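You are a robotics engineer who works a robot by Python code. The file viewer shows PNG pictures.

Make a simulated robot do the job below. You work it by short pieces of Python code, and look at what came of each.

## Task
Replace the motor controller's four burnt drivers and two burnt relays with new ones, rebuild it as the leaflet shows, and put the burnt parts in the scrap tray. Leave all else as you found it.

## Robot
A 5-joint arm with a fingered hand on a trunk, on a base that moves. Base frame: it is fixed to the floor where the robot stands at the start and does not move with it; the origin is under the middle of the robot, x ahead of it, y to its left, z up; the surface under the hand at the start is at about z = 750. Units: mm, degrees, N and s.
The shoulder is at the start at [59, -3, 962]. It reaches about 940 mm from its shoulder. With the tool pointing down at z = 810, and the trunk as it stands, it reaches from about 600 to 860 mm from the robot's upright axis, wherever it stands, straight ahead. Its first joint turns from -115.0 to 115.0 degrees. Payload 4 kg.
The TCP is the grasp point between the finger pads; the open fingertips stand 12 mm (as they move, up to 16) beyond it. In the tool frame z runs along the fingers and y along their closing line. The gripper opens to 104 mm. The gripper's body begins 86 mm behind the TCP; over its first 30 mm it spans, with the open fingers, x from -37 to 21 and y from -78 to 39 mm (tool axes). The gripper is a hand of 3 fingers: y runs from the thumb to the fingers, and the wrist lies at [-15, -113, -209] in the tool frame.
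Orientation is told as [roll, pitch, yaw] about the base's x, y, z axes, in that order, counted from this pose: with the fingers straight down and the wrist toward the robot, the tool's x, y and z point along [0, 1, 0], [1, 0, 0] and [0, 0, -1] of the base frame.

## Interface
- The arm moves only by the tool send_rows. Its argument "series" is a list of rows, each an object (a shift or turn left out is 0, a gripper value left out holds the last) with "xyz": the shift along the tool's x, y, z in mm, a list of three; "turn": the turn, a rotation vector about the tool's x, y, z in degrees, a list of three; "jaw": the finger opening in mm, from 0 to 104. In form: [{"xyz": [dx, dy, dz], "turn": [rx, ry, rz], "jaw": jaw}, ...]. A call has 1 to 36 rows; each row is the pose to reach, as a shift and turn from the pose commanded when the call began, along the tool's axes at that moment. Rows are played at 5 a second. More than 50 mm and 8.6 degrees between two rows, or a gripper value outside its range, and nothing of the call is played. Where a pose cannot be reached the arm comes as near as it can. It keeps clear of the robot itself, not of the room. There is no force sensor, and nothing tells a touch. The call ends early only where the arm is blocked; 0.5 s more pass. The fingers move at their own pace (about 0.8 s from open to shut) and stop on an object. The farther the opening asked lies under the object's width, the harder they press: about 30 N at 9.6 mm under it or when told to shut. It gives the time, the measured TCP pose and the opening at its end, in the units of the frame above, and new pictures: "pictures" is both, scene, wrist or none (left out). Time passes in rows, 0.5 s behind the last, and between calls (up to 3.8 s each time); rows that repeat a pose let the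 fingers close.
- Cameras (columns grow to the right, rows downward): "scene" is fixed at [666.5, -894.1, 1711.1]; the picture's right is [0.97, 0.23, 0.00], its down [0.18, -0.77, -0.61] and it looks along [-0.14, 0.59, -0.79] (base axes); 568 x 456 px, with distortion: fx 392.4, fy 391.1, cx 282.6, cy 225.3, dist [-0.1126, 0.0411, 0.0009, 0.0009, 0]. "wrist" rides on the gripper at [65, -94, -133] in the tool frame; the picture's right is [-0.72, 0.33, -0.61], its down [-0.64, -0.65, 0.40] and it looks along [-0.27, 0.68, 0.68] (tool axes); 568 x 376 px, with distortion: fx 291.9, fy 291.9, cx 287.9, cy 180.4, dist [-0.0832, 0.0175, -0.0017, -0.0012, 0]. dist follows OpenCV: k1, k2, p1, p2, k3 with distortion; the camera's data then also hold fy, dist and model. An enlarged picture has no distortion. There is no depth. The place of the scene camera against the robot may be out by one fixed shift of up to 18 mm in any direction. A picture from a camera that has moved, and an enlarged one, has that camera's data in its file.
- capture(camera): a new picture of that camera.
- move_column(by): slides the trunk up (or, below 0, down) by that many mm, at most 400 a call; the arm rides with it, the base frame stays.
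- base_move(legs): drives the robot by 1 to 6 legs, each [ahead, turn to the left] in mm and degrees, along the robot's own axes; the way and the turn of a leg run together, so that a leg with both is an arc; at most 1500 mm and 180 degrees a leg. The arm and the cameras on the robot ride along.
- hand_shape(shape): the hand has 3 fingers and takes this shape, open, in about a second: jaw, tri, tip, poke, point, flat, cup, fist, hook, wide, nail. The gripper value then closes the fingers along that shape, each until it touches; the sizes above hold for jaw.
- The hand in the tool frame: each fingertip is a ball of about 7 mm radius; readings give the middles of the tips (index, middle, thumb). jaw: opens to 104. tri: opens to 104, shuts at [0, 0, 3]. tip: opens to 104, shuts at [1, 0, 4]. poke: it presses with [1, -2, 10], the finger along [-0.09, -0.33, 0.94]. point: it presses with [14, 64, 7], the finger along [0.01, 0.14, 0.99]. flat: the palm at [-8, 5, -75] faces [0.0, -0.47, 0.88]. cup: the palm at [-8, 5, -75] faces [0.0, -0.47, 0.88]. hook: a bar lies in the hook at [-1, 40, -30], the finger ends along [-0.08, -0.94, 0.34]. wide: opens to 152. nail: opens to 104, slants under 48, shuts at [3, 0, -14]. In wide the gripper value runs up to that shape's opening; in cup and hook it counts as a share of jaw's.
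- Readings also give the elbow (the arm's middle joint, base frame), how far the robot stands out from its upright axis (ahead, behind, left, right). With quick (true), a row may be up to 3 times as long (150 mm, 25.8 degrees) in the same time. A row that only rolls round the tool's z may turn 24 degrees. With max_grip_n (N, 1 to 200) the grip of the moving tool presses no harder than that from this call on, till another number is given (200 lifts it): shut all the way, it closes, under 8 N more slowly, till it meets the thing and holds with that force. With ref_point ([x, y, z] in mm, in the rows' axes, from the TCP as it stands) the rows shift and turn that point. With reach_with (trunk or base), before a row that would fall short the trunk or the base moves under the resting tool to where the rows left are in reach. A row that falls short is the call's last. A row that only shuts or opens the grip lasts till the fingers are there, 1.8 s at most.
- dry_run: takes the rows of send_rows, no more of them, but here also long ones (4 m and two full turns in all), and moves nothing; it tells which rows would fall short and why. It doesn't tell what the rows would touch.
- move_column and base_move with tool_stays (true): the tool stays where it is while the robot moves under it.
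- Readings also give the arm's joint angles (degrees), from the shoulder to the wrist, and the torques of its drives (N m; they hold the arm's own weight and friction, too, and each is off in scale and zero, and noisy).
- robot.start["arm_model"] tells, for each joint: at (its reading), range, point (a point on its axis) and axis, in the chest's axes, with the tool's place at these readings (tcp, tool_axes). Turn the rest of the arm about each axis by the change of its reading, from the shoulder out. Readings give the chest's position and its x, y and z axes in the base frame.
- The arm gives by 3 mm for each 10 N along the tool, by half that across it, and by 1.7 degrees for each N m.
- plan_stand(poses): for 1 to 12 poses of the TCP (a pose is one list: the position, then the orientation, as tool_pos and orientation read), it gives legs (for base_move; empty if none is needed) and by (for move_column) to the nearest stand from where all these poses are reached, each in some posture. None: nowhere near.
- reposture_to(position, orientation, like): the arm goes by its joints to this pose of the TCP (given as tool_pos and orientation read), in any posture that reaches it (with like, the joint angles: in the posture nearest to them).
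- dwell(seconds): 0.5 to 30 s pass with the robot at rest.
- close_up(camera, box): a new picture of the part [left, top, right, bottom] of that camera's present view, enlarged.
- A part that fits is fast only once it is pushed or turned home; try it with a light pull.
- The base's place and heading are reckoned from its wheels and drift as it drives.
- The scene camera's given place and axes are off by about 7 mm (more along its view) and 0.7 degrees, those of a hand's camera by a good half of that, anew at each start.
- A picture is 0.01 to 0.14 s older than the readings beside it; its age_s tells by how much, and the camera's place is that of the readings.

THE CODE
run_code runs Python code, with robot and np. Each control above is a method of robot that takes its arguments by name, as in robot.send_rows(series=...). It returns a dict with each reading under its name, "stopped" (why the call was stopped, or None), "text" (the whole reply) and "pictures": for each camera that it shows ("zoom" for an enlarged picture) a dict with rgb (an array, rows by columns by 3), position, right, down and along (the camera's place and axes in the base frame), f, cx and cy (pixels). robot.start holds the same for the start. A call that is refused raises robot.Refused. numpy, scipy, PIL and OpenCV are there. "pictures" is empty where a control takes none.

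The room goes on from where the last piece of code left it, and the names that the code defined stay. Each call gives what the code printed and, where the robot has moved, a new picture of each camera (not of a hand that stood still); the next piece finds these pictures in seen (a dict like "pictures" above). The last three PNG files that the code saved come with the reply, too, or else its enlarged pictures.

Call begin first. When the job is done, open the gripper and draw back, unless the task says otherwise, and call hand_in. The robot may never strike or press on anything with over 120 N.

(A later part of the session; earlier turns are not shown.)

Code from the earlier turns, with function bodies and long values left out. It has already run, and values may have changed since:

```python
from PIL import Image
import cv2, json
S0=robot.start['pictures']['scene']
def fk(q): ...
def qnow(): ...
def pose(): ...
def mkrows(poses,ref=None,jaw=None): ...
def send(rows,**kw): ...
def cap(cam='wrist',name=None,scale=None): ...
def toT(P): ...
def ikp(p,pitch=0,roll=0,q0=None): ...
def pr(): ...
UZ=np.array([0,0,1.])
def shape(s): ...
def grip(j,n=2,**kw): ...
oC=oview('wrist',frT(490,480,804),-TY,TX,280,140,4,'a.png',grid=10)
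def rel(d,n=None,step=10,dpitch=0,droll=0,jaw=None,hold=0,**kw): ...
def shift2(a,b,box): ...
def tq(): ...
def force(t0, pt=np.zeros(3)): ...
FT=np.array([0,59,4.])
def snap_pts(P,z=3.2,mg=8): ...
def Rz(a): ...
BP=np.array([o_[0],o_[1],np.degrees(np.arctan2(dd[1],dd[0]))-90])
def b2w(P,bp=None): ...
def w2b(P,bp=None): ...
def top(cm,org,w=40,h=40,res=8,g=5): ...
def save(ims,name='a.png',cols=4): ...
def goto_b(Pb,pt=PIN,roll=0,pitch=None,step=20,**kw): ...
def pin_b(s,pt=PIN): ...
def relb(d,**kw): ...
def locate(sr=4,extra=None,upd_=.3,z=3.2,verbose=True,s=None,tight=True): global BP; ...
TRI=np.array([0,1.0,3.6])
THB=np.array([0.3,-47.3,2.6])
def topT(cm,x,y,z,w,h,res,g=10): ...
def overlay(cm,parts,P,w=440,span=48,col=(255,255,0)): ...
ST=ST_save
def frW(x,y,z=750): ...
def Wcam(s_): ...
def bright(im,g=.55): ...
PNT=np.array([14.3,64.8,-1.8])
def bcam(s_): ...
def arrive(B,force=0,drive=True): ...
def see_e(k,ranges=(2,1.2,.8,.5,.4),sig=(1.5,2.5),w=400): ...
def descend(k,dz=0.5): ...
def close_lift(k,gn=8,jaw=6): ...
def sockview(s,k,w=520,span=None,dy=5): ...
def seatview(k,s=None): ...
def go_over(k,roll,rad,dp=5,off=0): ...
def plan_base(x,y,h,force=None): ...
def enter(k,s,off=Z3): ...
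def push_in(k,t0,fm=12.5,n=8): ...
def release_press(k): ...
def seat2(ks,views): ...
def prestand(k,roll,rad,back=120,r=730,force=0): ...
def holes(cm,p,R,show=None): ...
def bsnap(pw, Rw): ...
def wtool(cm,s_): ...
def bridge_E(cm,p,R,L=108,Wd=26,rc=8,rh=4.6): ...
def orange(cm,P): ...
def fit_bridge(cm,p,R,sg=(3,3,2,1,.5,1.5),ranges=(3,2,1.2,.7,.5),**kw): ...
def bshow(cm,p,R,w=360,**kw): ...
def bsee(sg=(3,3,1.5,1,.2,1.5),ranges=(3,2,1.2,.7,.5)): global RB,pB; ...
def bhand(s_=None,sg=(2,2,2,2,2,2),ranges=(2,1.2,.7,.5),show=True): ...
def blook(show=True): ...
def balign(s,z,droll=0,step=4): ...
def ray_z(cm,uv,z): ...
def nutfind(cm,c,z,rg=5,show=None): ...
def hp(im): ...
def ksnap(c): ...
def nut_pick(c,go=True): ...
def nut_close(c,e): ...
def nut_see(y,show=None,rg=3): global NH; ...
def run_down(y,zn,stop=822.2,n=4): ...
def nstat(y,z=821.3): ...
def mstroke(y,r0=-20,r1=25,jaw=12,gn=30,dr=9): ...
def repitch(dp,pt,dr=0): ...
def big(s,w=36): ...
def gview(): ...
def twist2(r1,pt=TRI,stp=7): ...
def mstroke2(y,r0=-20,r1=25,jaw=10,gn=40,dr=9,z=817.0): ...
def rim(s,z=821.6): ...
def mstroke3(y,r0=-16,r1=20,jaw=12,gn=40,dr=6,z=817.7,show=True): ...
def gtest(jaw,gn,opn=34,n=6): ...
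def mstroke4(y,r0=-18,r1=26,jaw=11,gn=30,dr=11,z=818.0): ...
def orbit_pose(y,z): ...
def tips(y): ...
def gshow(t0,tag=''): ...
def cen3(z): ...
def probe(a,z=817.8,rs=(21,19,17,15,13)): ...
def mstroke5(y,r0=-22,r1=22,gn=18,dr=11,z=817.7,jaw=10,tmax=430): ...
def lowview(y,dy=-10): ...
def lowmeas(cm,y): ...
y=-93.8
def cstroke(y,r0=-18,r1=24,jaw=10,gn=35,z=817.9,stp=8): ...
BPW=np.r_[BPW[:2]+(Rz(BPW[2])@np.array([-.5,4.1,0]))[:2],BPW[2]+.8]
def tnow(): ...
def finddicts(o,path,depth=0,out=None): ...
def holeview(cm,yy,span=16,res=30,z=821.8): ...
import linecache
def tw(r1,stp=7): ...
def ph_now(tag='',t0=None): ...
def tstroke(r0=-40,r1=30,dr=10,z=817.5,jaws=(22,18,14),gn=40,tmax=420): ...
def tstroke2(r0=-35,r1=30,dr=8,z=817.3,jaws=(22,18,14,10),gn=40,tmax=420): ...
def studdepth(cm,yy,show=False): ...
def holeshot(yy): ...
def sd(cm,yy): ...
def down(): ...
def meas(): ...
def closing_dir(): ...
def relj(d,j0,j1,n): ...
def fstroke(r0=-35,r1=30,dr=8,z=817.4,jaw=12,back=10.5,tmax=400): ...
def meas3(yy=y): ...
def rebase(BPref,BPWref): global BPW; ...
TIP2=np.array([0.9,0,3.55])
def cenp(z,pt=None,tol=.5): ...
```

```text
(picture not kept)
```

```python
rel([0,0,25]);meas3()
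goto_b([60,0,900],TRI,roll=0,step=25);s=locate(sr=6,upd_=.5)
print('FT',FT,'PNT',PNT,'THB',THB)
```

```text
-93.8 [4.15, 4.23, 4.28] mean 4.220 BP [765.7 254.  -18.6]
loc n=17/17 med 0.42 tool_b [57.11, -2.92, 904.8] rpy [0.02, 0.24, 3.52] BP_T [607.9 530.1] 4.10
FT [ 0. 59.  4.] PNT [14.3 64.8 -1.8] THB [  0.3 -47.3   2.6]
at 2983 s; pictures: scene, wrist, t.png
```

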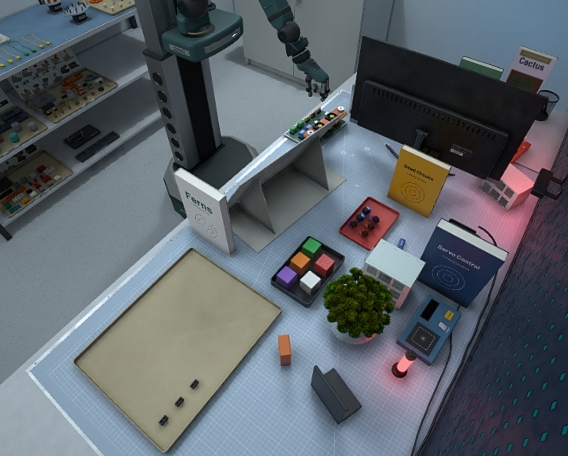

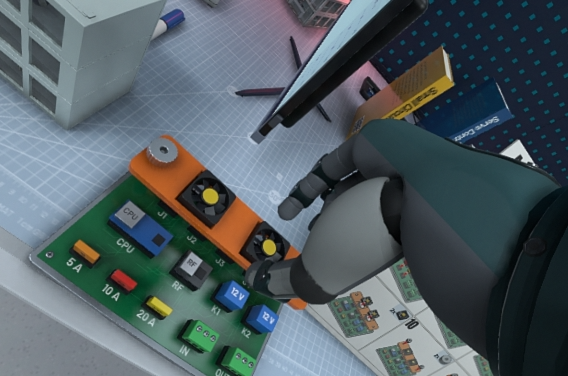

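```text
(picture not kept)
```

```python
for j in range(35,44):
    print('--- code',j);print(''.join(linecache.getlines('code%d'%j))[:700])
goto_b([20,0,1000],TRI,roll=0,step=30);s=locate(sr=6,upd_=0)
s_=snap_pts(np.array([frW(x_,y_,760) for x_ in (260,400,560) for y_ in (330,480,660)]),z=2.0,mg=10);cmW=Wcam(s_)
a_=top(cmW,np.array([410.,490,764]),400,340,2,g=50)
b_=topT(oC['base'],410,490,764,400,340,2,g=50)
save([bright(np.array(a_),.8),bright(np.array(b_),.8)],'a.png',cols=2)
```

```text
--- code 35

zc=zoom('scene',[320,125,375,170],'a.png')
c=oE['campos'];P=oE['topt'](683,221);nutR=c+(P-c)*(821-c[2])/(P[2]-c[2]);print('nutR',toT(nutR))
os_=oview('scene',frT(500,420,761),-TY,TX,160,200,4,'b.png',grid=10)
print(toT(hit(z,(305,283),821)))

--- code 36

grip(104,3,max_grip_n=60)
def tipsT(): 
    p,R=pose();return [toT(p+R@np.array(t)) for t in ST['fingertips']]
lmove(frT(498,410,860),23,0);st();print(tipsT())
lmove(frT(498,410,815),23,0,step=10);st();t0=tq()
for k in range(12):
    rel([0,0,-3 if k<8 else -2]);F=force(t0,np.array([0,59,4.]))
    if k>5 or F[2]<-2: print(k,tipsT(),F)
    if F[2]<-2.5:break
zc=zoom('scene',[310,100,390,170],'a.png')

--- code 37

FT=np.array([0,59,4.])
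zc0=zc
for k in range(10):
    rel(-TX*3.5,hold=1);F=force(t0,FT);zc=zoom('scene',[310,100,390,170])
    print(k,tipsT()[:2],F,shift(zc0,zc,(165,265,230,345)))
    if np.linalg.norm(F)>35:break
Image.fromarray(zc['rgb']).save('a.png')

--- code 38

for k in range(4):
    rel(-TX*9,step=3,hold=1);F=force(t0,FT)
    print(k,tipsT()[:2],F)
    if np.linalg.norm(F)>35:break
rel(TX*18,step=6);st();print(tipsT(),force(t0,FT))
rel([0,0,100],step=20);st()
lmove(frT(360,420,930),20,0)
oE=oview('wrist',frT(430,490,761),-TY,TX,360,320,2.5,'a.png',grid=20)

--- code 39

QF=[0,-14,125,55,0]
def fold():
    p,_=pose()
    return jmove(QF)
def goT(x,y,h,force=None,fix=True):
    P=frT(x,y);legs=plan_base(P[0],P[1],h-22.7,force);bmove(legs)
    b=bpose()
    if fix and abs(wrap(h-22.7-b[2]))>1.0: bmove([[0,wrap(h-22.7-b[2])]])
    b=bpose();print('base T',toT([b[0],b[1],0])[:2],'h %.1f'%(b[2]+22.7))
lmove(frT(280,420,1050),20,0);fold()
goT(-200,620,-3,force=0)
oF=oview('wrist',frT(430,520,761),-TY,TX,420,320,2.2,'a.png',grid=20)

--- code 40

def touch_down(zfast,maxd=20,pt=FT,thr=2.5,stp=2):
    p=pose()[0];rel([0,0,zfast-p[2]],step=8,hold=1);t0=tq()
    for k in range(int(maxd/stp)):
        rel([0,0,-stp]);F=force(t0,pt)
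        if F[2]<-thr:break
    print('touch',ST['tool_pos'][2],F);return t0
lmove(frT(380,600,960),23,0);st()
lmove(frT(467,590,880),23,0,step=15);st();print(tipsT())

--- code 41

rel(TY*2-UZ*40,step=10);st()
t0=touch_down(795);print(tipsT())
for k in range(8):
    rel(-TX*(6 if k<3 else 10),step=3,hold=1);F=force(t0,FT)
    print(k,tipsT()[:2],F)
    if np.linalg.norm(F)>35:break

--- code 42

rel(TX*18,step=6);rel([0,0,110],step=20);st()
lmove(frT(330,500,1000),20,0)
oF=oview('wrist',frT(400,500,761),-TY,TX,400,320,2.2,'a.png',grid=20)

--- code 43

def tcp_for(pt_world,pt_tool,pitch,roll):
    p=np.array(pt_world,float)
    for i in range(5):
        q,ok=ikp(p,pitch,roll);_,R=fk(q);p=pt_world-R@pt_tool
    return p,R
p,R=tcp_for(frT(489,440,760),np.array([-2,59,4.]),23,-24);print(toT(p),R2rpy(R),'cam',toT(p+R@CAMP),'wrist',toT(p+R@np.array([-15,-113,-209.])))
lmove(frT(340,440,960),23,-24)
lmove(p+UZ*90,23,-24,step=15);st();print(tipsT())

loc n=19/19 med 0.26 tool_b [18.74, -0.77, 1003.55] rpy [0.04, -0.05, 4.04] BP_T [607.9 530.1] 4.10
at 2985 s; pictures: scene, wrist, t.png, a.png
```

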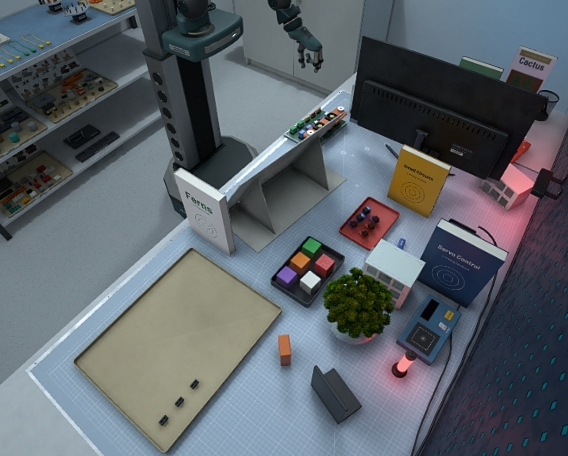

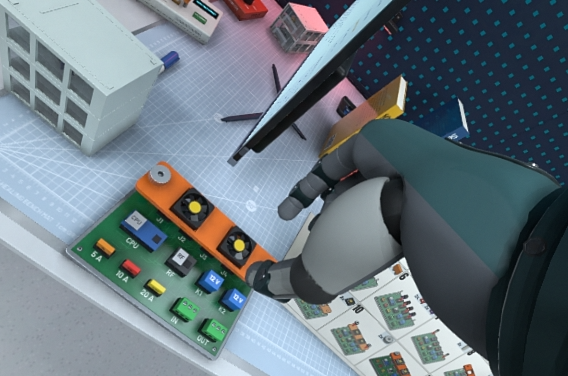

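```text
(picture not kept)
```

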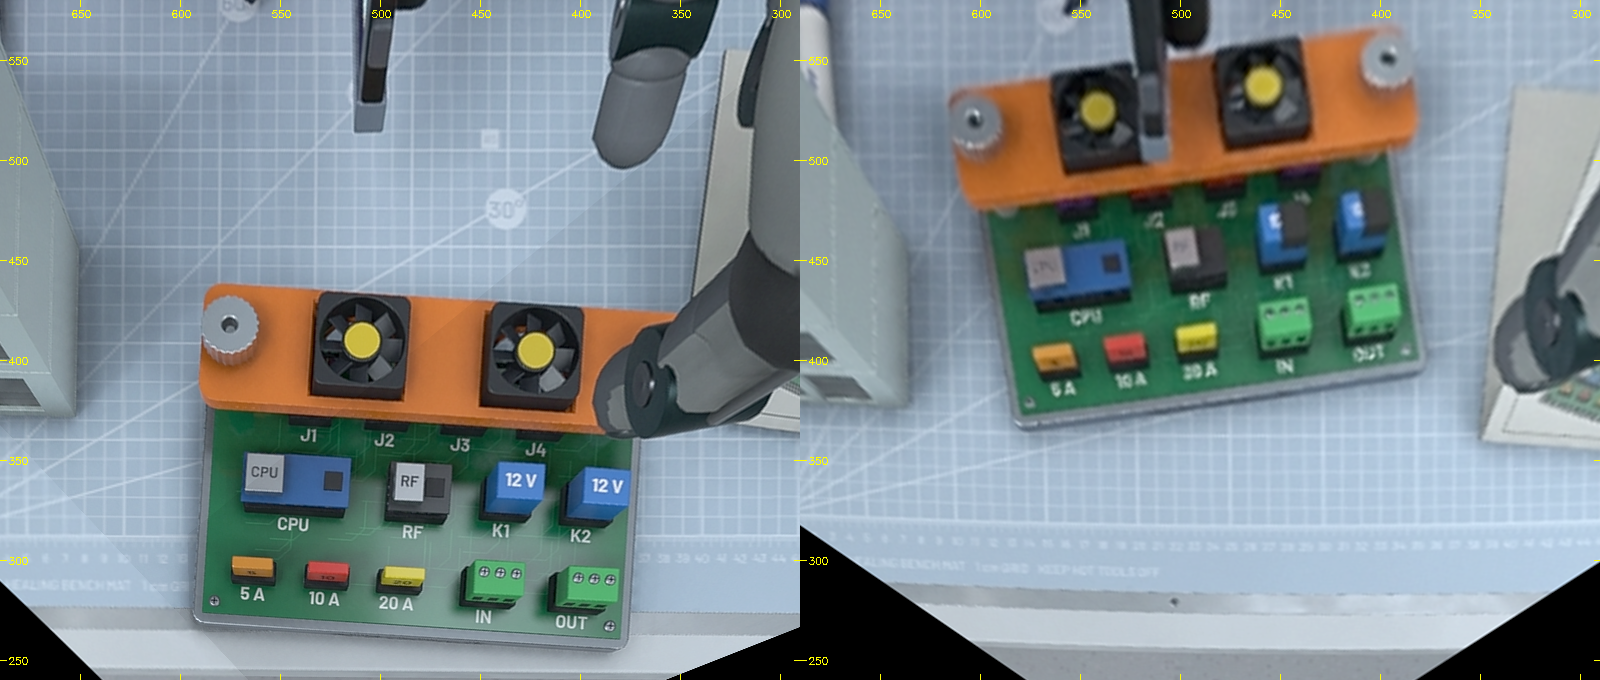

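```python
shape('jaw');grip(104,4,max_grip_n=60)
seat2(['K1','K2'],[[20,-60,880],[10,-10,880]])
```

```text
K1 2 [-0.57, 0.32, 1.26] [0.1 0.2 0.2] (390, 0.96)
K2 1 [-1.1, 0.62, 2.3] [-0.5  0.1 -1.1] (201, 0.99)
at 2996 s; pictures: scene, wrist, t.png, a.png
```

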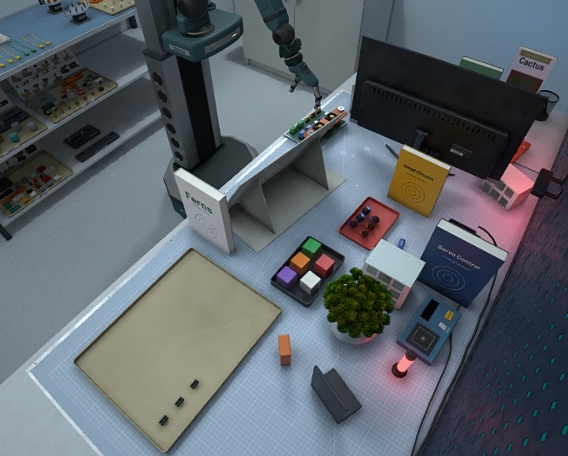

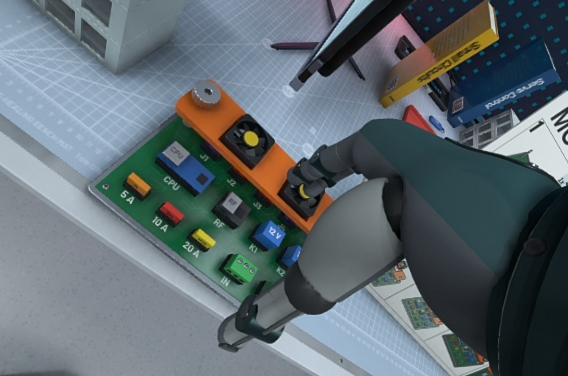

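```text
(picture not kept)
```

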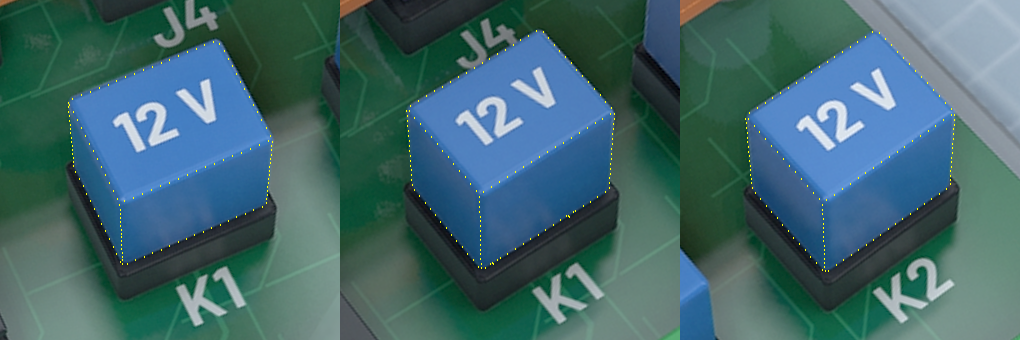

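```python
print(ST['fingertips'])
FM=np.mean(ST['fingertips'][:2],0);print(FM)
goto_b([-35,-25,860],FM,roll=0,pitch=12,step=25)
goto_b([-35,-25,790],FM,roll=0,pitch=12,step=15);s=locate(sr=6,upd_=.5);print('FM',np.round(pin_b(s,FM),1),qnow())
s_=snap_pts(np.array([b2w([x_,y_,770]) for x_ in (-10,60) for y_ in (-60,100)]),z=3.2,mg=14);cm=bcam(s_)
save([bright(overlay(cm,[],np.array([15,30,770.]),w=700,span=150)[0],.7),bright(overlay(cm,[],np.array([-5,10,758.]),w=700,span=60)[0],.7)],'a.png',cols=2)
```

```text
[[5.7, 56.9, 2.9], [-10.6, 58.3, 4.3], [-0.1, -60.1, 1.1]]
[-2.4 57.6  3.6]
loc n=8/8 med 0.35 tool_b [-88.46, -24.56, 806.49] rpy [0.05, 12.04, 1.67] BP_T [607.5 530.2] 4.09
FM [-32.8 -25.4 791. ] [  2.5  34.4 131.7 -11.1   0.2]
at 3002 s; pictures: scene, wrist, t.png, a.png
```

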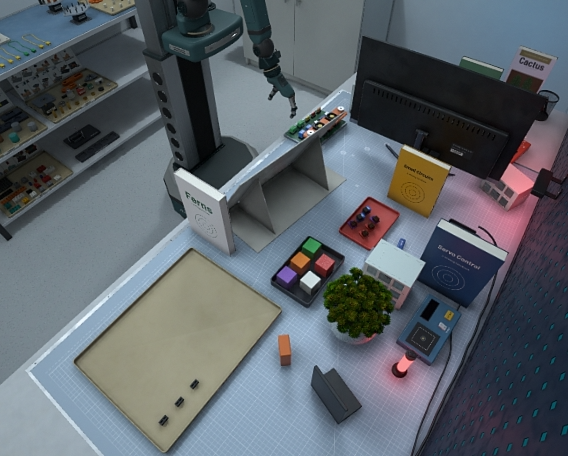

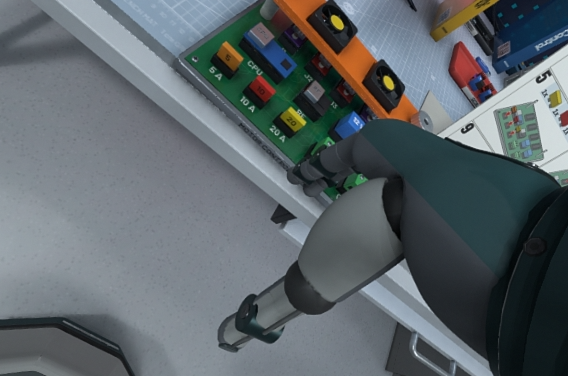

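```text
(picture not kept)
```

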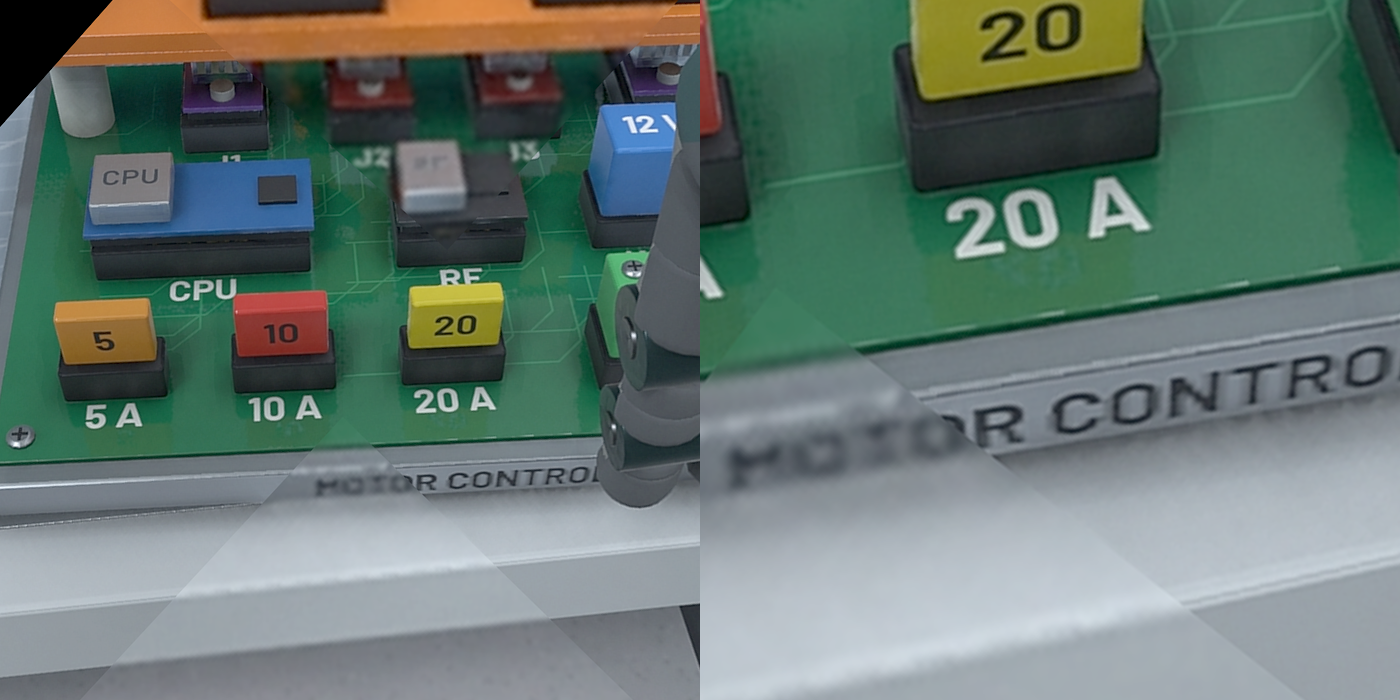

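```python
BPref=BP.copy();BPWref=BPW.copy()
WX=frW(1,0)-frW(0,0);WY=frW(0,1)-frW(0,0)
goto_b([-26,-16,775],FM,roll=0,pitch=12,step=10);s=locate(upd_=0);e=np.array([-24,-16,759.8])-pin_b(s,FM);print(e);assert np.linalg.norm(e-[2,0,-15])<6
t0=tq();relb(e,step=4,hold=1);print('down',force(t0,FM))
s=locate(upd_=0);print('FM',np.round(pin_b(s,FM),1));t0=tq()
def pushstep(dx,dy=0,pred=True):
    global BP
    rel(WX*dx+WY*dy,step=3,hold=1);F=force(t0,FM);p,R=pose();tp=[p+R@np.array(t) for t in ST['fingertips'][:2]]
    xb=max(w2b(t)[0] for t in tp)
    if pred and xb>-15: BP[:2]+=(Rz(BP[2])@[xb+15,0,0])[:2]
    s=locate(sr=9,upd_=1,tight=False,verbose=False);n=sum(v<3 for v in s['e'].values())
    pt_,Rt=s['tool'];print('F',np.round(F,1),'n',n,'tips_b',[np.round(pt_+Rt@f,1).tolist() for f in ST['fingertips'][:2]],ST['fingertips'][0],end=' ');rebase(BPref,BPWref)
    return F,n
for d in (6,4,4,6,8,8,8):
    F,n=pushstep(d,.08*d)
    if np.linalg.norm(F)>30 or n<4:break
```

```text
loc n=7/7 med 0.39 tool_b [-83.05, -16.75, 790.73] rpy [0.03, 12.04, 2.66] BP_T [607.5 530.2] 4.09
[  3.4   0.6 -15.4]
down [ 0.4 -0.3 -0.6]
loc n=7/7 med 0.54 tool_b [-79.82, -15.48, 775.87] rpy [0.2, 12.03, 2.77] BP_T [607.5 530.2] 4.09
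FM [-24.2 -15.2 760.3]
F [ 1.4 -0.6  2. ] n 7 tips_b [[-20.5, -6.9, 761.2], [-21.9, -23.2, 760.8]] [5.7, 56.9, 2.9] W origin [273.3 483.4   0. ] yaw -3.5
F [ 9.1 -0.6 -1.6] n 7 tips_b [[-19.5, -7.1, 761.3], [-21.0, -23.4, 759.5]] [5.7, 56.9, 2.9] W origin [274.3 483.3   0. ] yaw -3.6
F [16.1  1.1 -3.8] n 7 tips_b [[-19.3, -6.6, 761.3], [-20.1, -23.6, 759.9]] [5.7, 56.9, 2.9] W origin [273.8 482.9   0. ] yaw -3.6
F [ 24.7   1.8 -10.8] n 7 tips_b [[-18.5, -7.1, 762.8], [-19.4, -23.5, 761.9]] [5.7, 56.9, 2.9] W origin [277.  482.2   0. ] yaw -3.0
F [ 26.9   2.8 -14.6] n 7 tips_b [[-18.0, -5.9, 764.0], [-18.2, -24.0, 763.5]] [5.7, 54.4, 4.2] W origin [280.8 481.5   0. ] yaw -2.1
at 3020 s; pictures: scene, wrist, t.png
```

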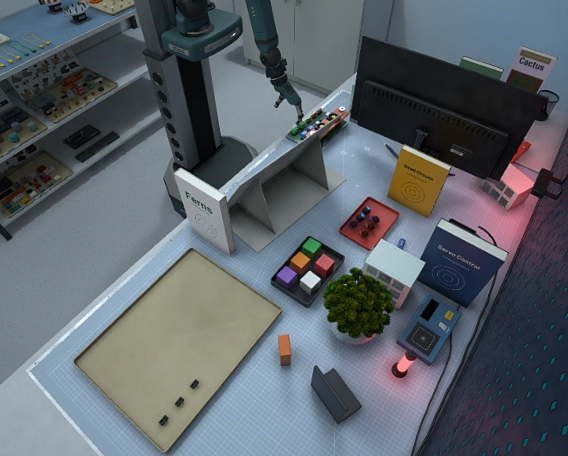

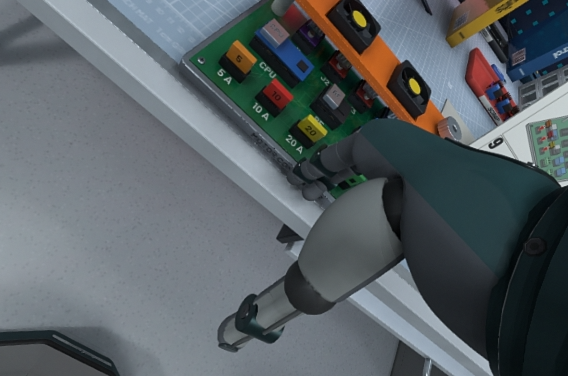

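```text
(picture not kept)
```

```python
rel(-WX*14,step=4,hold=1);s=locate(upd_=0);print('FM',np.round(pin_b(s,FM),1));t0=tq()
for k in range(7):
    rel([0,0,-1.2],hold=1);F=force(t0,FM);print(k,np.round(F,1))
    if F[2]<-2:break
rel([0,0,1.0],hold=1);s=locate(upd_=0);print('FM',np.round(pin_b(s,FM),1))
for d in (5,5,5,6,6):
    F,n=pushstep(d,.08*d)
    if np.linalg.norm(F)>30 or n<4:break
```

```text
loc n=7/7 med 0.54 tool_b [-81.2, -13.05, 778.39] rpy [0.07, 11.67, 1.19] BP_T [614.2 529.4] 5.61
FM [-25.5 -14.3 763.2]
0 [-3.9 -0.8 -2. ]
loc n=7/7 med 0.64 tool_b [-77.25, -12.91, 777.85] rpy [-0.06, 11.27, 1.21] BP_T [614.2 529.4] 5.61
FM [-21.4 -14.2 763.1]
F [-9.  -0.6  5. ] n 7 tips_b [[-17.2, -4.8, 763.4], [-17.3, -21.9, 763.1]] [6.2, 58.1, 3.4] W origin [284.1 480.9   0. ] yaw -1.9
F [ 0.2  0.5 -1.4] n 6 tips_b [[-17.3, -4.9, 763.4], [-18.5, -21.8, 762.3]] [6.2, 56.2, 3.5] W origin [283.1 481.5   0. ] yaw -1.7
F [10.2  1.9 -3.1] n 7 tips_b [[-17.1, -5.4, 763.0], [-18.1, -22.7, 762.9]] [5.8, 55.5, 4.2] W origin [282.8 480.8   0. ] yaw -1.9
F [12.5  1.1 -5.4] n 7 tips_b [[-16.3, -4.1, 764.6], [-16.8, -20.6, 763.4]] [5.4, 58.9, 3.0] W origin [291.1 482.1   0. ] yaw -0.8
F [12.5  3.1 -6.5] n 7 tips_b [[-17.3, -3.0, 764.6], [-17.9, -20.3, 764.0]] [5.9, 57.1, 3.1] W origin [296.4 479.4   0. ] yaw 0.0
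at 3038 s; pictures: scene, wrist, t.png
```

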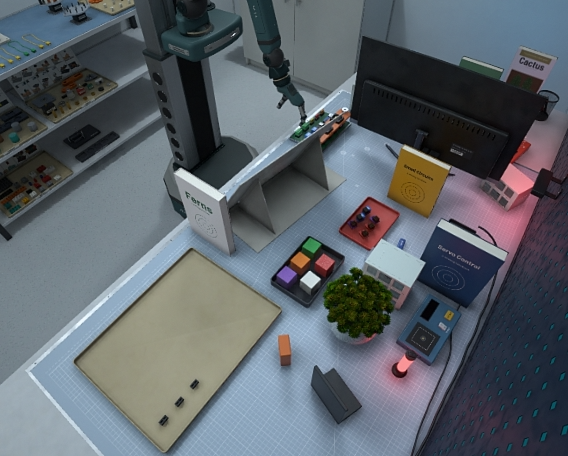

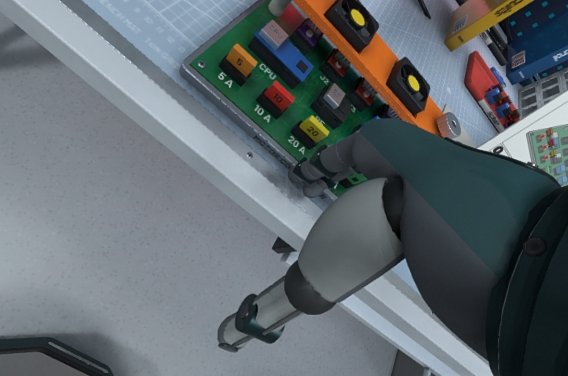

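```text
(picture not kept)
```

```python
rel(-WX*18,step=5,hold=1)
goto_b([-30,-14,762],FM,roll=0,pitch=12,step=6)
for i in range(2):
    s=locate(upd_=0.5,verbose=False);e=np.array([-27,-14,758.3])-pin_b(s,FM);print(np.round(e,1));assert np.linalg.norm(e)<9
    t0=tq();relb(e,step=2,hold=1);print(np.round(force(t0,FM),1))
s=locate(upd_=0.5,verbose=False);print('FM',np.round(pin_b(s,FM),1));t0=tq()
CMD=[qnow(),pr()]
def pushstep(dx,dy=0,dz=0):
    global BP
    q=CMD[0];ref=fk(q);d=WX*dx+WY*dy+UZ*dz;n_=int(np.ceil(np.linalg.norm(d)/3));ps=[]
    for k in range(1,n_+1):
        q,ok=ikp(ref[0]+d*k/n_,CMD[1][0],CMD[1][1],q);assert ok;ps.append(fk(q))
    send(mkrows(ps+[ps[-1]],ref=ref));CMD[0]=q
    F=force(t0,FM);p,R=pose();tp=[p+R@np.array(t) for t in ST['fingertips'][:2]]
    xb=max(w2b(t)[0] for t in tp)
    if xb>-19: BP[:2]+=(Rz(BP[2])@[xb+19,0,0])[:2]
    s=locate(sr=9,upd_=1,tight=False,verbose=False);n=sum(v<3 for v in s['e'].values())
    pt_,Rt=s['tool'];print('F',np.round(F,1),'n',n,'tips_b',[np.round(pt_+Rt@f,1).tolist() for f in ST['fingertips'][:2]],end=' ');rebase(BPref,BPWref)
    return F,n
for d in (8,6,6,8,8,8):
    F,n=pushstep(d,.1*d)
    if np.linalg.norm(F)>32 or n<4:break
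```

```text
[-0.4 -1.8 -3.6]
[-4.6 -2.  -0.4]
[-2.1 -1.5 -0.4]
[-0.2 -0.4  0.5]
FM [-28.  -14.3 758.6]
F [ 4.1  0.8 -2. ] n 7 tips_b [[-22.0, -6.5, 759.2], [-23.3, -23.8, 757.8]] W origin [296.3 479.8   0. ] yaw 0.1
F [12.2  1.9 -5. ] n 7 tips_b [[-19.1, -6.7, 759.8], [-20.8, -23.9, 758.9]] W origin [296.4 479.8   0. ] yaw 0.0
F [22.9  2.8 -9.3] n 7 tips_b [[-18.5, -7.1, 760.6], [-19.8, -24.1, 758.8]] W origin [295.9 480.5   0. ] yaw -0.0
F [ 29.8   3.7 -13.6] n 7 tips_b [[-18.1, -6.7, 761.6], [-20.9, -24.3, 759.7]] W origin [301.2 479.3   0. ] yaw 1.3
at 3053 s; pictures: scene, wrist, t.png
```

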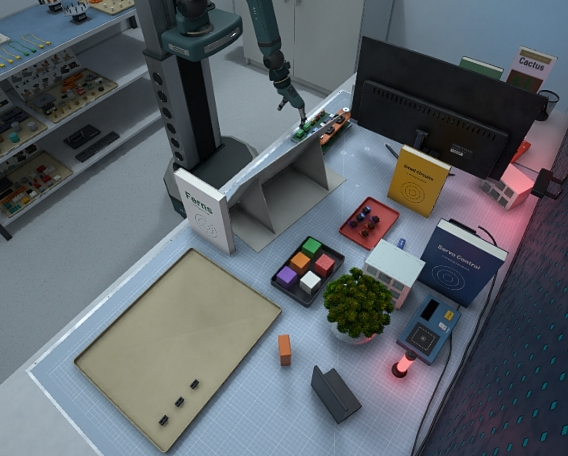

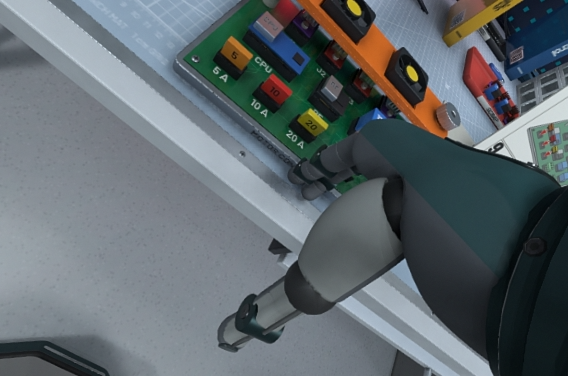

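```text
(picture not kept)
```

```python
F=np.array([29.8,3.7,-13.6])
for d in (2,6,8,8,10):
    dz=float(np.clip(-.22*(F[2]+2),-1,2.5))
    F,n=pushstep(d,.1*d,dz)
    if np.linalg.norm(F)>36 or n<4:break
```

```text
F [28.2  5.9 -9.9] n 7 tips_b [[-17.7, -6.8, 762.0], [-19.7, -23.3, 759.2]] W origin [303.8 478.    0. ] yaw 1.6
F [27.5  7.9 -9.6] n 7 tips_b [[-18.1, -6.6, 762.4], [-19.3, -23.4, 761.1]] W origin [307.6 478.6   0. ] yaw 2.4
F [27.   8.4 -8.2] n 7 tips_b [[-16.3, -4.5, 764.2], [-16.9, -21.7, 763.8]] W origin [318.6 477.5   0. ] yaw 3.9
F [25.8  7.9 -8. ] n 4 tips_b [[-15.3, -3.5, 764.7], [-16.4, -20.7, 764.0]] W origin [322.7 477.8   0. ] yaw 3.9
locate: too few 0
F [19.6  7.3 -6.9] n 0 tips_b [[-19.3, -3.3, 770.4], [-28.8, -20.2, 768.5]] W origin [350.2 479.6   0. ] yaw 3.9
at 3067 s; pictures: scene, wrist, t.png
```

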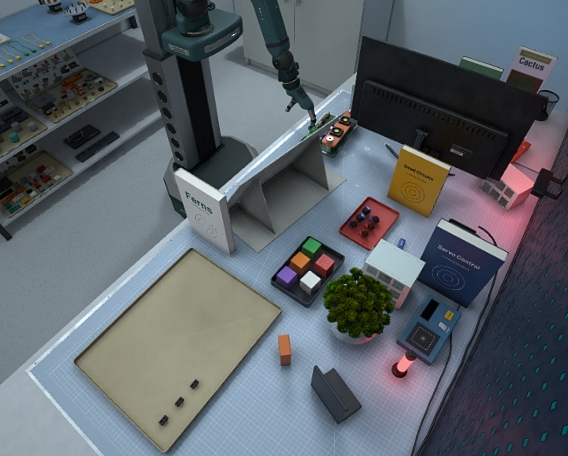

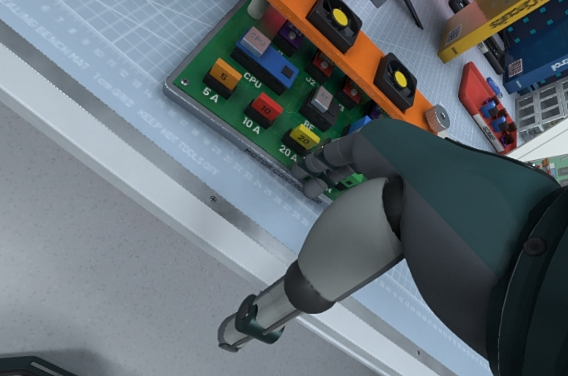

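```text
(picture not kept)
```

```python
print(ST['fingertips'])
rel(-WX*34+UZ*3,step=5,hold=1);print(np.round(force(t0,FM),1),ST['fingertips'])
rel([0,0,70],step=20)
BP[:2]-=(Rz(BP[2])@[14,0,0])[:2]
s=locate(sr=16,upd_=1,tight=False);s=locate(sr=5,upd_=.6);rebase(BPref,BPWref);print(s['e'])
s_=snap_pts(np.array([b2w([x_,y_,770]) for x_ in (-10,60) for y_ in (-60,100)]),z=3.2,mg=14);cm=bcam(s_)
save([bright(overlay(cm,[],np.array([25,10,770.]),w=900,span=190)[0],.7)],'a.png',cols=1)
```

```text
[[7.0, 64.8, -0.2], [-10.7, 57.4, 3.3], [-0.4, -60.0, 0.4]]
[1.2 1.7 4.7] [[4.1, 54.1, 3.8], [-9.8, 59.8, 4.0], [-0.4, -60.0, 0.4]]
loc n=11/11 med 0.29 tool_b [-93.19, 5.11, 853.27] rpy [0.11, 12.23, -6.26] BP_T [665.9 531.7] 13.20
loc n=11/11 med 0.33 tool_b [-93.17, 5.07, 853.02] rpy [0.12, 12.21, -6.25] BP_T [665.9 531.8] 13.20
W origin [332.4 477.    0. ] yaw 5.5
{'5A': np.float64(0.7), '10A': np.float64(0.6), '20A': np.float64(0.7), 'CPU': np.float64(0.3), 'RF': np.float64(0.2), 'cCPU': np.float64(0.5), 'cRF': np.float64(0.2), 'chip': np.float64(0.7), 'J1': np.float64(0.2), 'J2': np.float64(0.0), 'J3': np.float64(0.2)}
at 3074 s; pictures: scene, wrist, t.png, a.png
```

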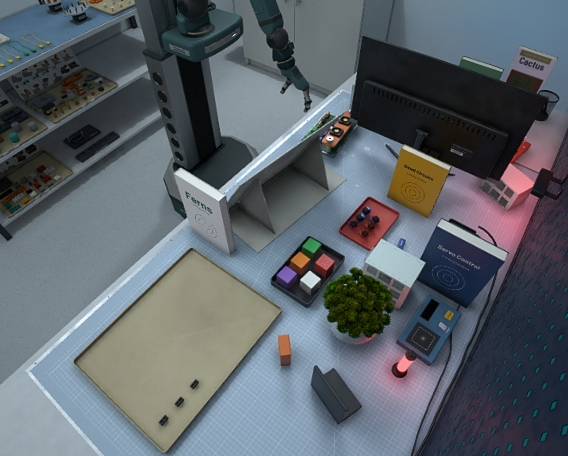

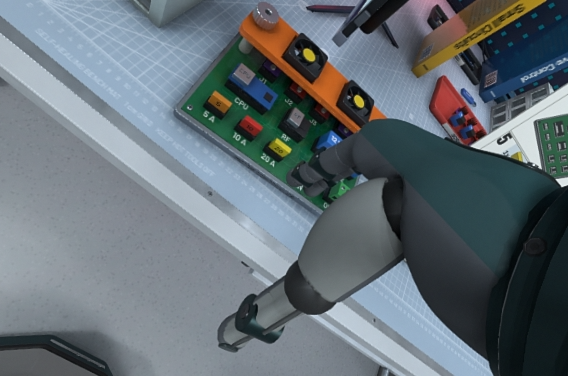

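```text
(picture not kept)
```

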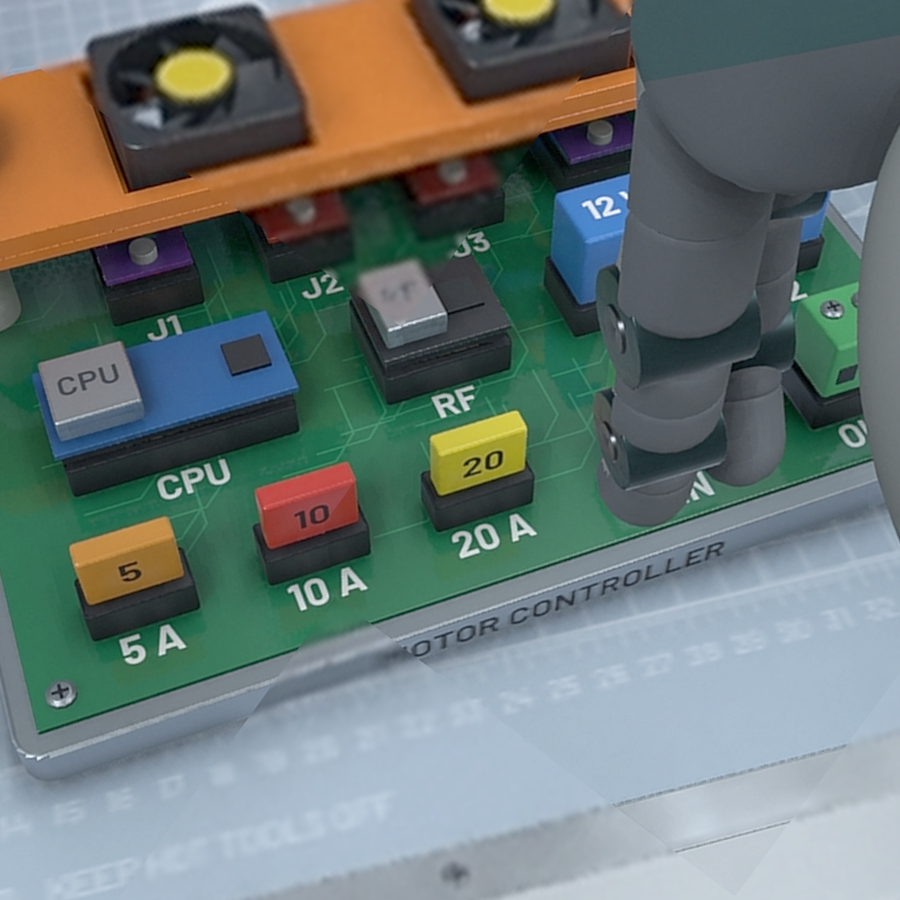

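```python
def setup_push(yb):
    global CMD,t0
    goto_b([-32,yb,800],FM,roll=0,pitch=12,step=15);goto_b([-32,yb,765],FM,roll=0,pitch=12,step=8)
    s=locate(upd_=0.5,verbose=False);e=np.array([-27,yb,760])-pin_b(s,FM);assert np.linalg.norm(e)<12;relb(e,step=3,hold=1);t0=tq()
    for k in range(4):
        rel([0,0,-1.0],hold=1);F=force(t0,FM)
        if F[2]<-2.5:break
    s=locate(upd_=0.5,verbose=False);print('FM',np.round(pin_b(s,FM),1),np.round(F,1),k)
    CMD=[qnow(),pr()]
setup_push(-13)
for d in (10,8,8,8,8):
    F,n=pushstep(d,.2*d)
    p,R=pose();tz=max((p+R@np.array(t))[2] for t in ST['fingertips'][:2]);print('   tip y',ST['fingertips'][0][1],ST['fingertips'][1][1])
    if np.linalg.norm(F)>45 or n<4:break
```

```text
FM [-25.3 -13.3 758.9] [ 0.3 -1.  -5.3] 3
F [ 5.6  1.3 -5.2] n 7 tips_b [[-18.1, -6.2, 759.8], [-21.2, -22.6, 758.2]] W origin [333.6 477.7   0. ] yaw 5.5
   tip y 56.9 56.1
F [ 18.2   3.2 -10.1] n 3 tips_b [[-18.4, -5.0, 760.1], [-23.3, -22.9, 759.3]] W origin [334.4 477.7   0. ] yaw 5.5
   tip y 56.1 53.6
at 3091 s; pictures: scene, wrist, t.png
```

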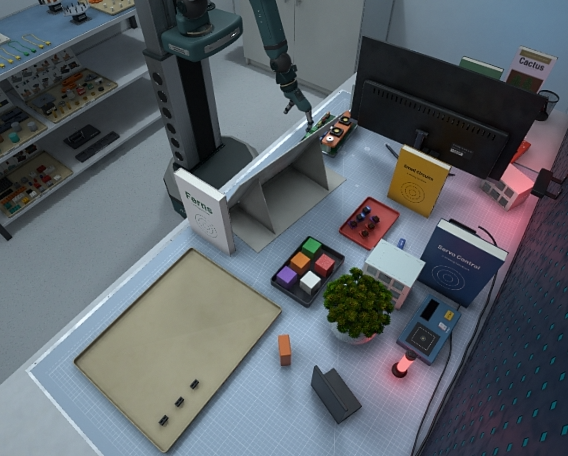

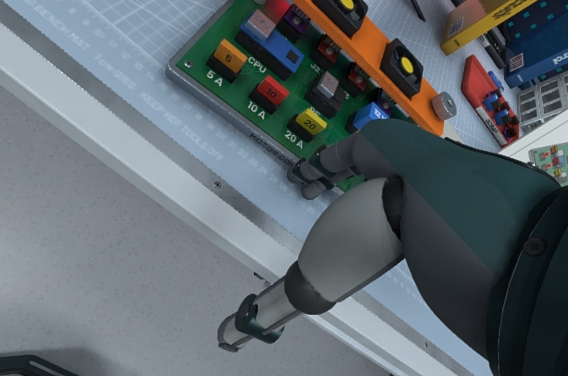

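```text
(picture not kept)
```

```python
for d,dz in ((8,1.0),(8,0),(8,0),(8,0)):
    F,n=pushstep(d,.2*d,dz)
    print('   tips',ST['fingertips'][:2],'tcp z',ST['tool_pos'][2])
    if np.linalg.norm(F)>45 or n<2 or ST['fingertips'][0][1]>60:break
```

```text
F [22.2  7.5 -9. ] n 7 tips_b [[-17.2, -5.1, 761.1], [-19.4, -22.7, 759.4]] W origin [342.3 477.7   0. ] yaw 7.4
   tips [[5.9, 59.2, 1.4], [-11.9, 60.1, 3.0]] tcp z 774.4
F [ 24.1   7.9 -13. ] n 7 tips_b [[-17.8, -5.4, 760.1], [-19.9, -22.9, 760.7]] W origin [346.  478.8   0. ] yaw 7.9
   tips [[5.7, 55.2, 4.6], [-12.0, 55.8, 3.8]] tcp z 774.4
F [ 23.8   8.8 -11.7] n 7 tips_b [[-17.4, -3.1, 761.2], [-19.0, -21.3, 760.5]] W origin [355.7 477.5   0. ] yaw 9.4
   tips [[6.7, 58.0, 3.6], [-11.5, 60.0, 3.9]] tcp z 774.1
F [ 24.4   8.4 -11.4] n 7 tips_b [[-16.7, -2.2, 761.1], [-18.5, -20.4, 760.5]] W origin [364.1 476.8   0. ] yaw 10.6
   tips [[6.7, 58.0, 3.6], [-11.5, 60.0, 3.9]] tcp z 775.4
at 3100 s; pictures: scene, wrist, t.png
```

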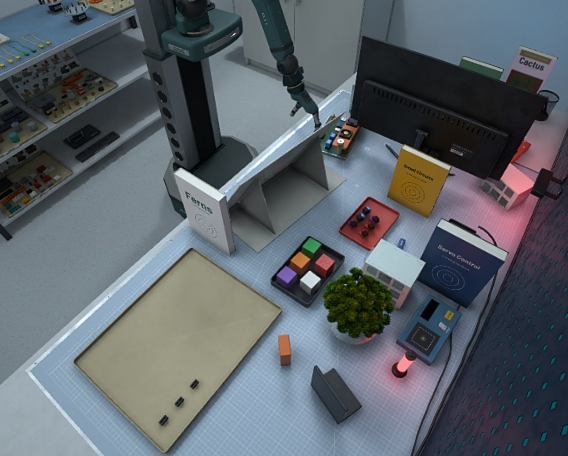

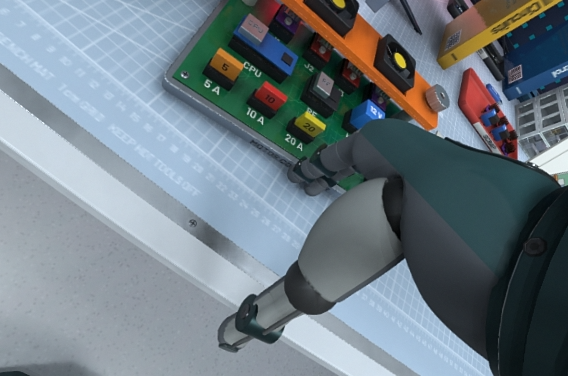

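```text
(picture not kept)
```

```python
rel(-WX*26-WY*4+UZ*2,step=5,hold=1);rel([0,0,25],step=12);s=locate(sr=6,upd_=1);rebase(BPref,BPWref)
setup_push(22)
for d,dz in ((10,0),(8,0),(8,1),(8,0),(6,0),(5,0)):
    F,n=pushstep(d,.25*d,dz)
    print('   tips',ST['fingertips'][:2],'tcp z',ST['tool_pos'][2])
    if np.linalg.norm(F)>45 or n<2 or ST['fingertips'][0][1]>61 or toT([BPW[0],BPW[1],0])[0]>382:break
```

```text
loc n=8/8 med 0.43 tool_b [-87.78, 9.2, 799.16] rpy [-0.13, 11.64, -11.22] BP_T [696.8 537.4] 18.25
W origin [363.8 478.3   0. ] yaw 10.6
FM [-26.3  21.5 758.8] [ 0.2 -0.5 -3.4] 3
F [ 5.1  1.6 -4. ] n 6 tips_b [[-18.8, 29.7, 759.5], [-23.2, 12.3, 757.6]] W origin [363.8 478.2   0. ] yaw 10.6
   tips [[6.2, 56.3, 2.8], [-11.6, 54.9, 5.0]] tcp z 774.3
F [16.5  5.8 -7. ] n 6 tips_b [[-18.8, 28.9, 759.2], [-21.8, 13.1, 759.1]] W origin [364.6 477.9   0. ] yaw 10.6
   tips [[5.4, 54.5, 4.0], [-10.6, 53.8, 4.3]] tcp z 775.0
F [ 24.4   6.7 -10.5] n 6 tips_b [[-17.1, 28.7, 761.0], [-19.9, 11.9, 759.7]] W origin [368.5 479.7   0. ] yaw 9.9
   tips [[6.2, 56.9, 3.1], [-10.8, 56.7, 4.5]] tcp z 775.6
F [ 25.8   8.  -13.1] n 6 tips_b [[-18.6, 26.7, 762.2], [-19.2, 10.6, 761.1]] W origin [374.5 480.3   0. ] yaw 9.6
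   tips [[4.7, 52.0, 4.1], [-11.4, 53.7, 4.9]] tcp z 776.2
F [ 27.3   7.9 -13.6] n 6 tips_b [[-17.0, 28.5, 762.6], [-18.2, 11.0, 761.8]] W origin [379.  481.6   0. ] yaw 8.8
   tips [[6.7, 53.9, 3.8], [-10.8, 54.8, 4.5]] tcp z 777.2
F [ 26.5   8.5 -12.9] n 6 tips_b [[-16.8, 27.2, 762.4], [-18.5, 10.3, 761.4]] W origin [389.3 485.3   0. ] yaw 7.4
   tips [[5.8, 59.1, 3.1], [-11.2, 59.0, 4.1]] tcp z 776.2
at 3130 s; pictures: scene, wrist, t.png
```

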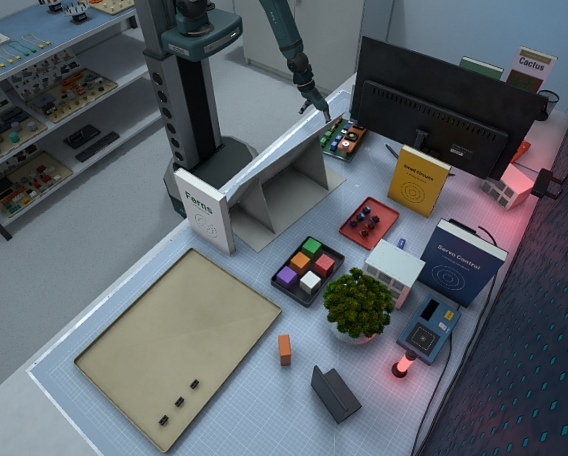

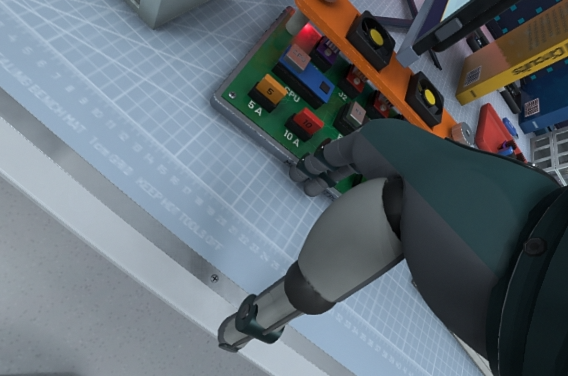

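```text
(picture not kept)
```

```python
rel(-WX*30-WY*5+UZ*2,step=5,hold=1);rel(-WX*20+UZ*90,step=20);s=locate(sr=6,upd_=1);rebase(BPref,BPWref)
sc=cap('scene')
for nm,bx in dict(leaflet=(235,175,320,245),monitor=(380,50,520,140),ferns=(180,175,232,250),ctrl=(322,118,372,165),scrap=(338,195,402,250),cubes=(268,235,348,305),ptray=(75,250,285,450),book=(390,140,450,218)).items(): print(nm,shift2(S0,sc,bx))
A=np.hstack([S0['rgb'],sc['rgb']]);Image.fromarray(A).resize((A.shape[1]*3//2,A.shape[0]*3//2),Image.LANCZOS).save('a.png')
B=np.hstack([cv2.resize(x['rgb'][90:190,280:400],None,fx=6,fy=6,interpolation=cv2.INTER_CUBIC) for x in (S0,sc)]);Image.fromarray(B).save('b.png')
```

```text
loc n=10/10 med 0.57 tool_b [-113.25, 30.7, 865.08] rpy [-0.09, 11.84, -4.57] BP_T [720.9 546.9] 15.14
W origin [388.9 484.6   0. ] yaw 7.5
leaflet ([-0.3, 0.98], 0.88)
monitor ([0.19, 0.13], 0.9)
ferns ([0.41, -0.17], 0.73)
ctrl ([-1.52, 0.43], 0.72)
scrap ([0.24, 0.19], 0.74)
cubes ([0.17, 0.19], 0.99)
ptray ([-0.08, -0.09], 0.91)
book ([0.11, 0.09], 0.99)
at 3137 s; pictures: scene, wrist, t.png, a.png, b.png
```

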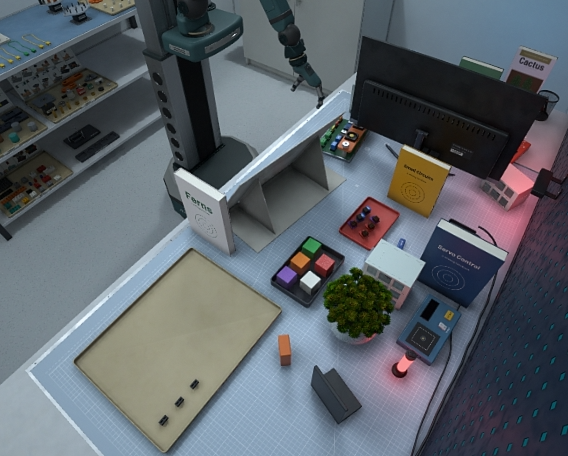

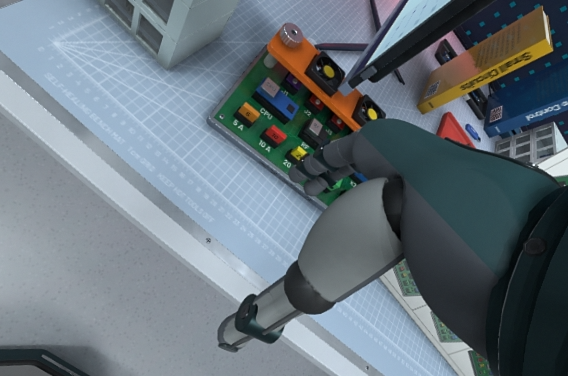

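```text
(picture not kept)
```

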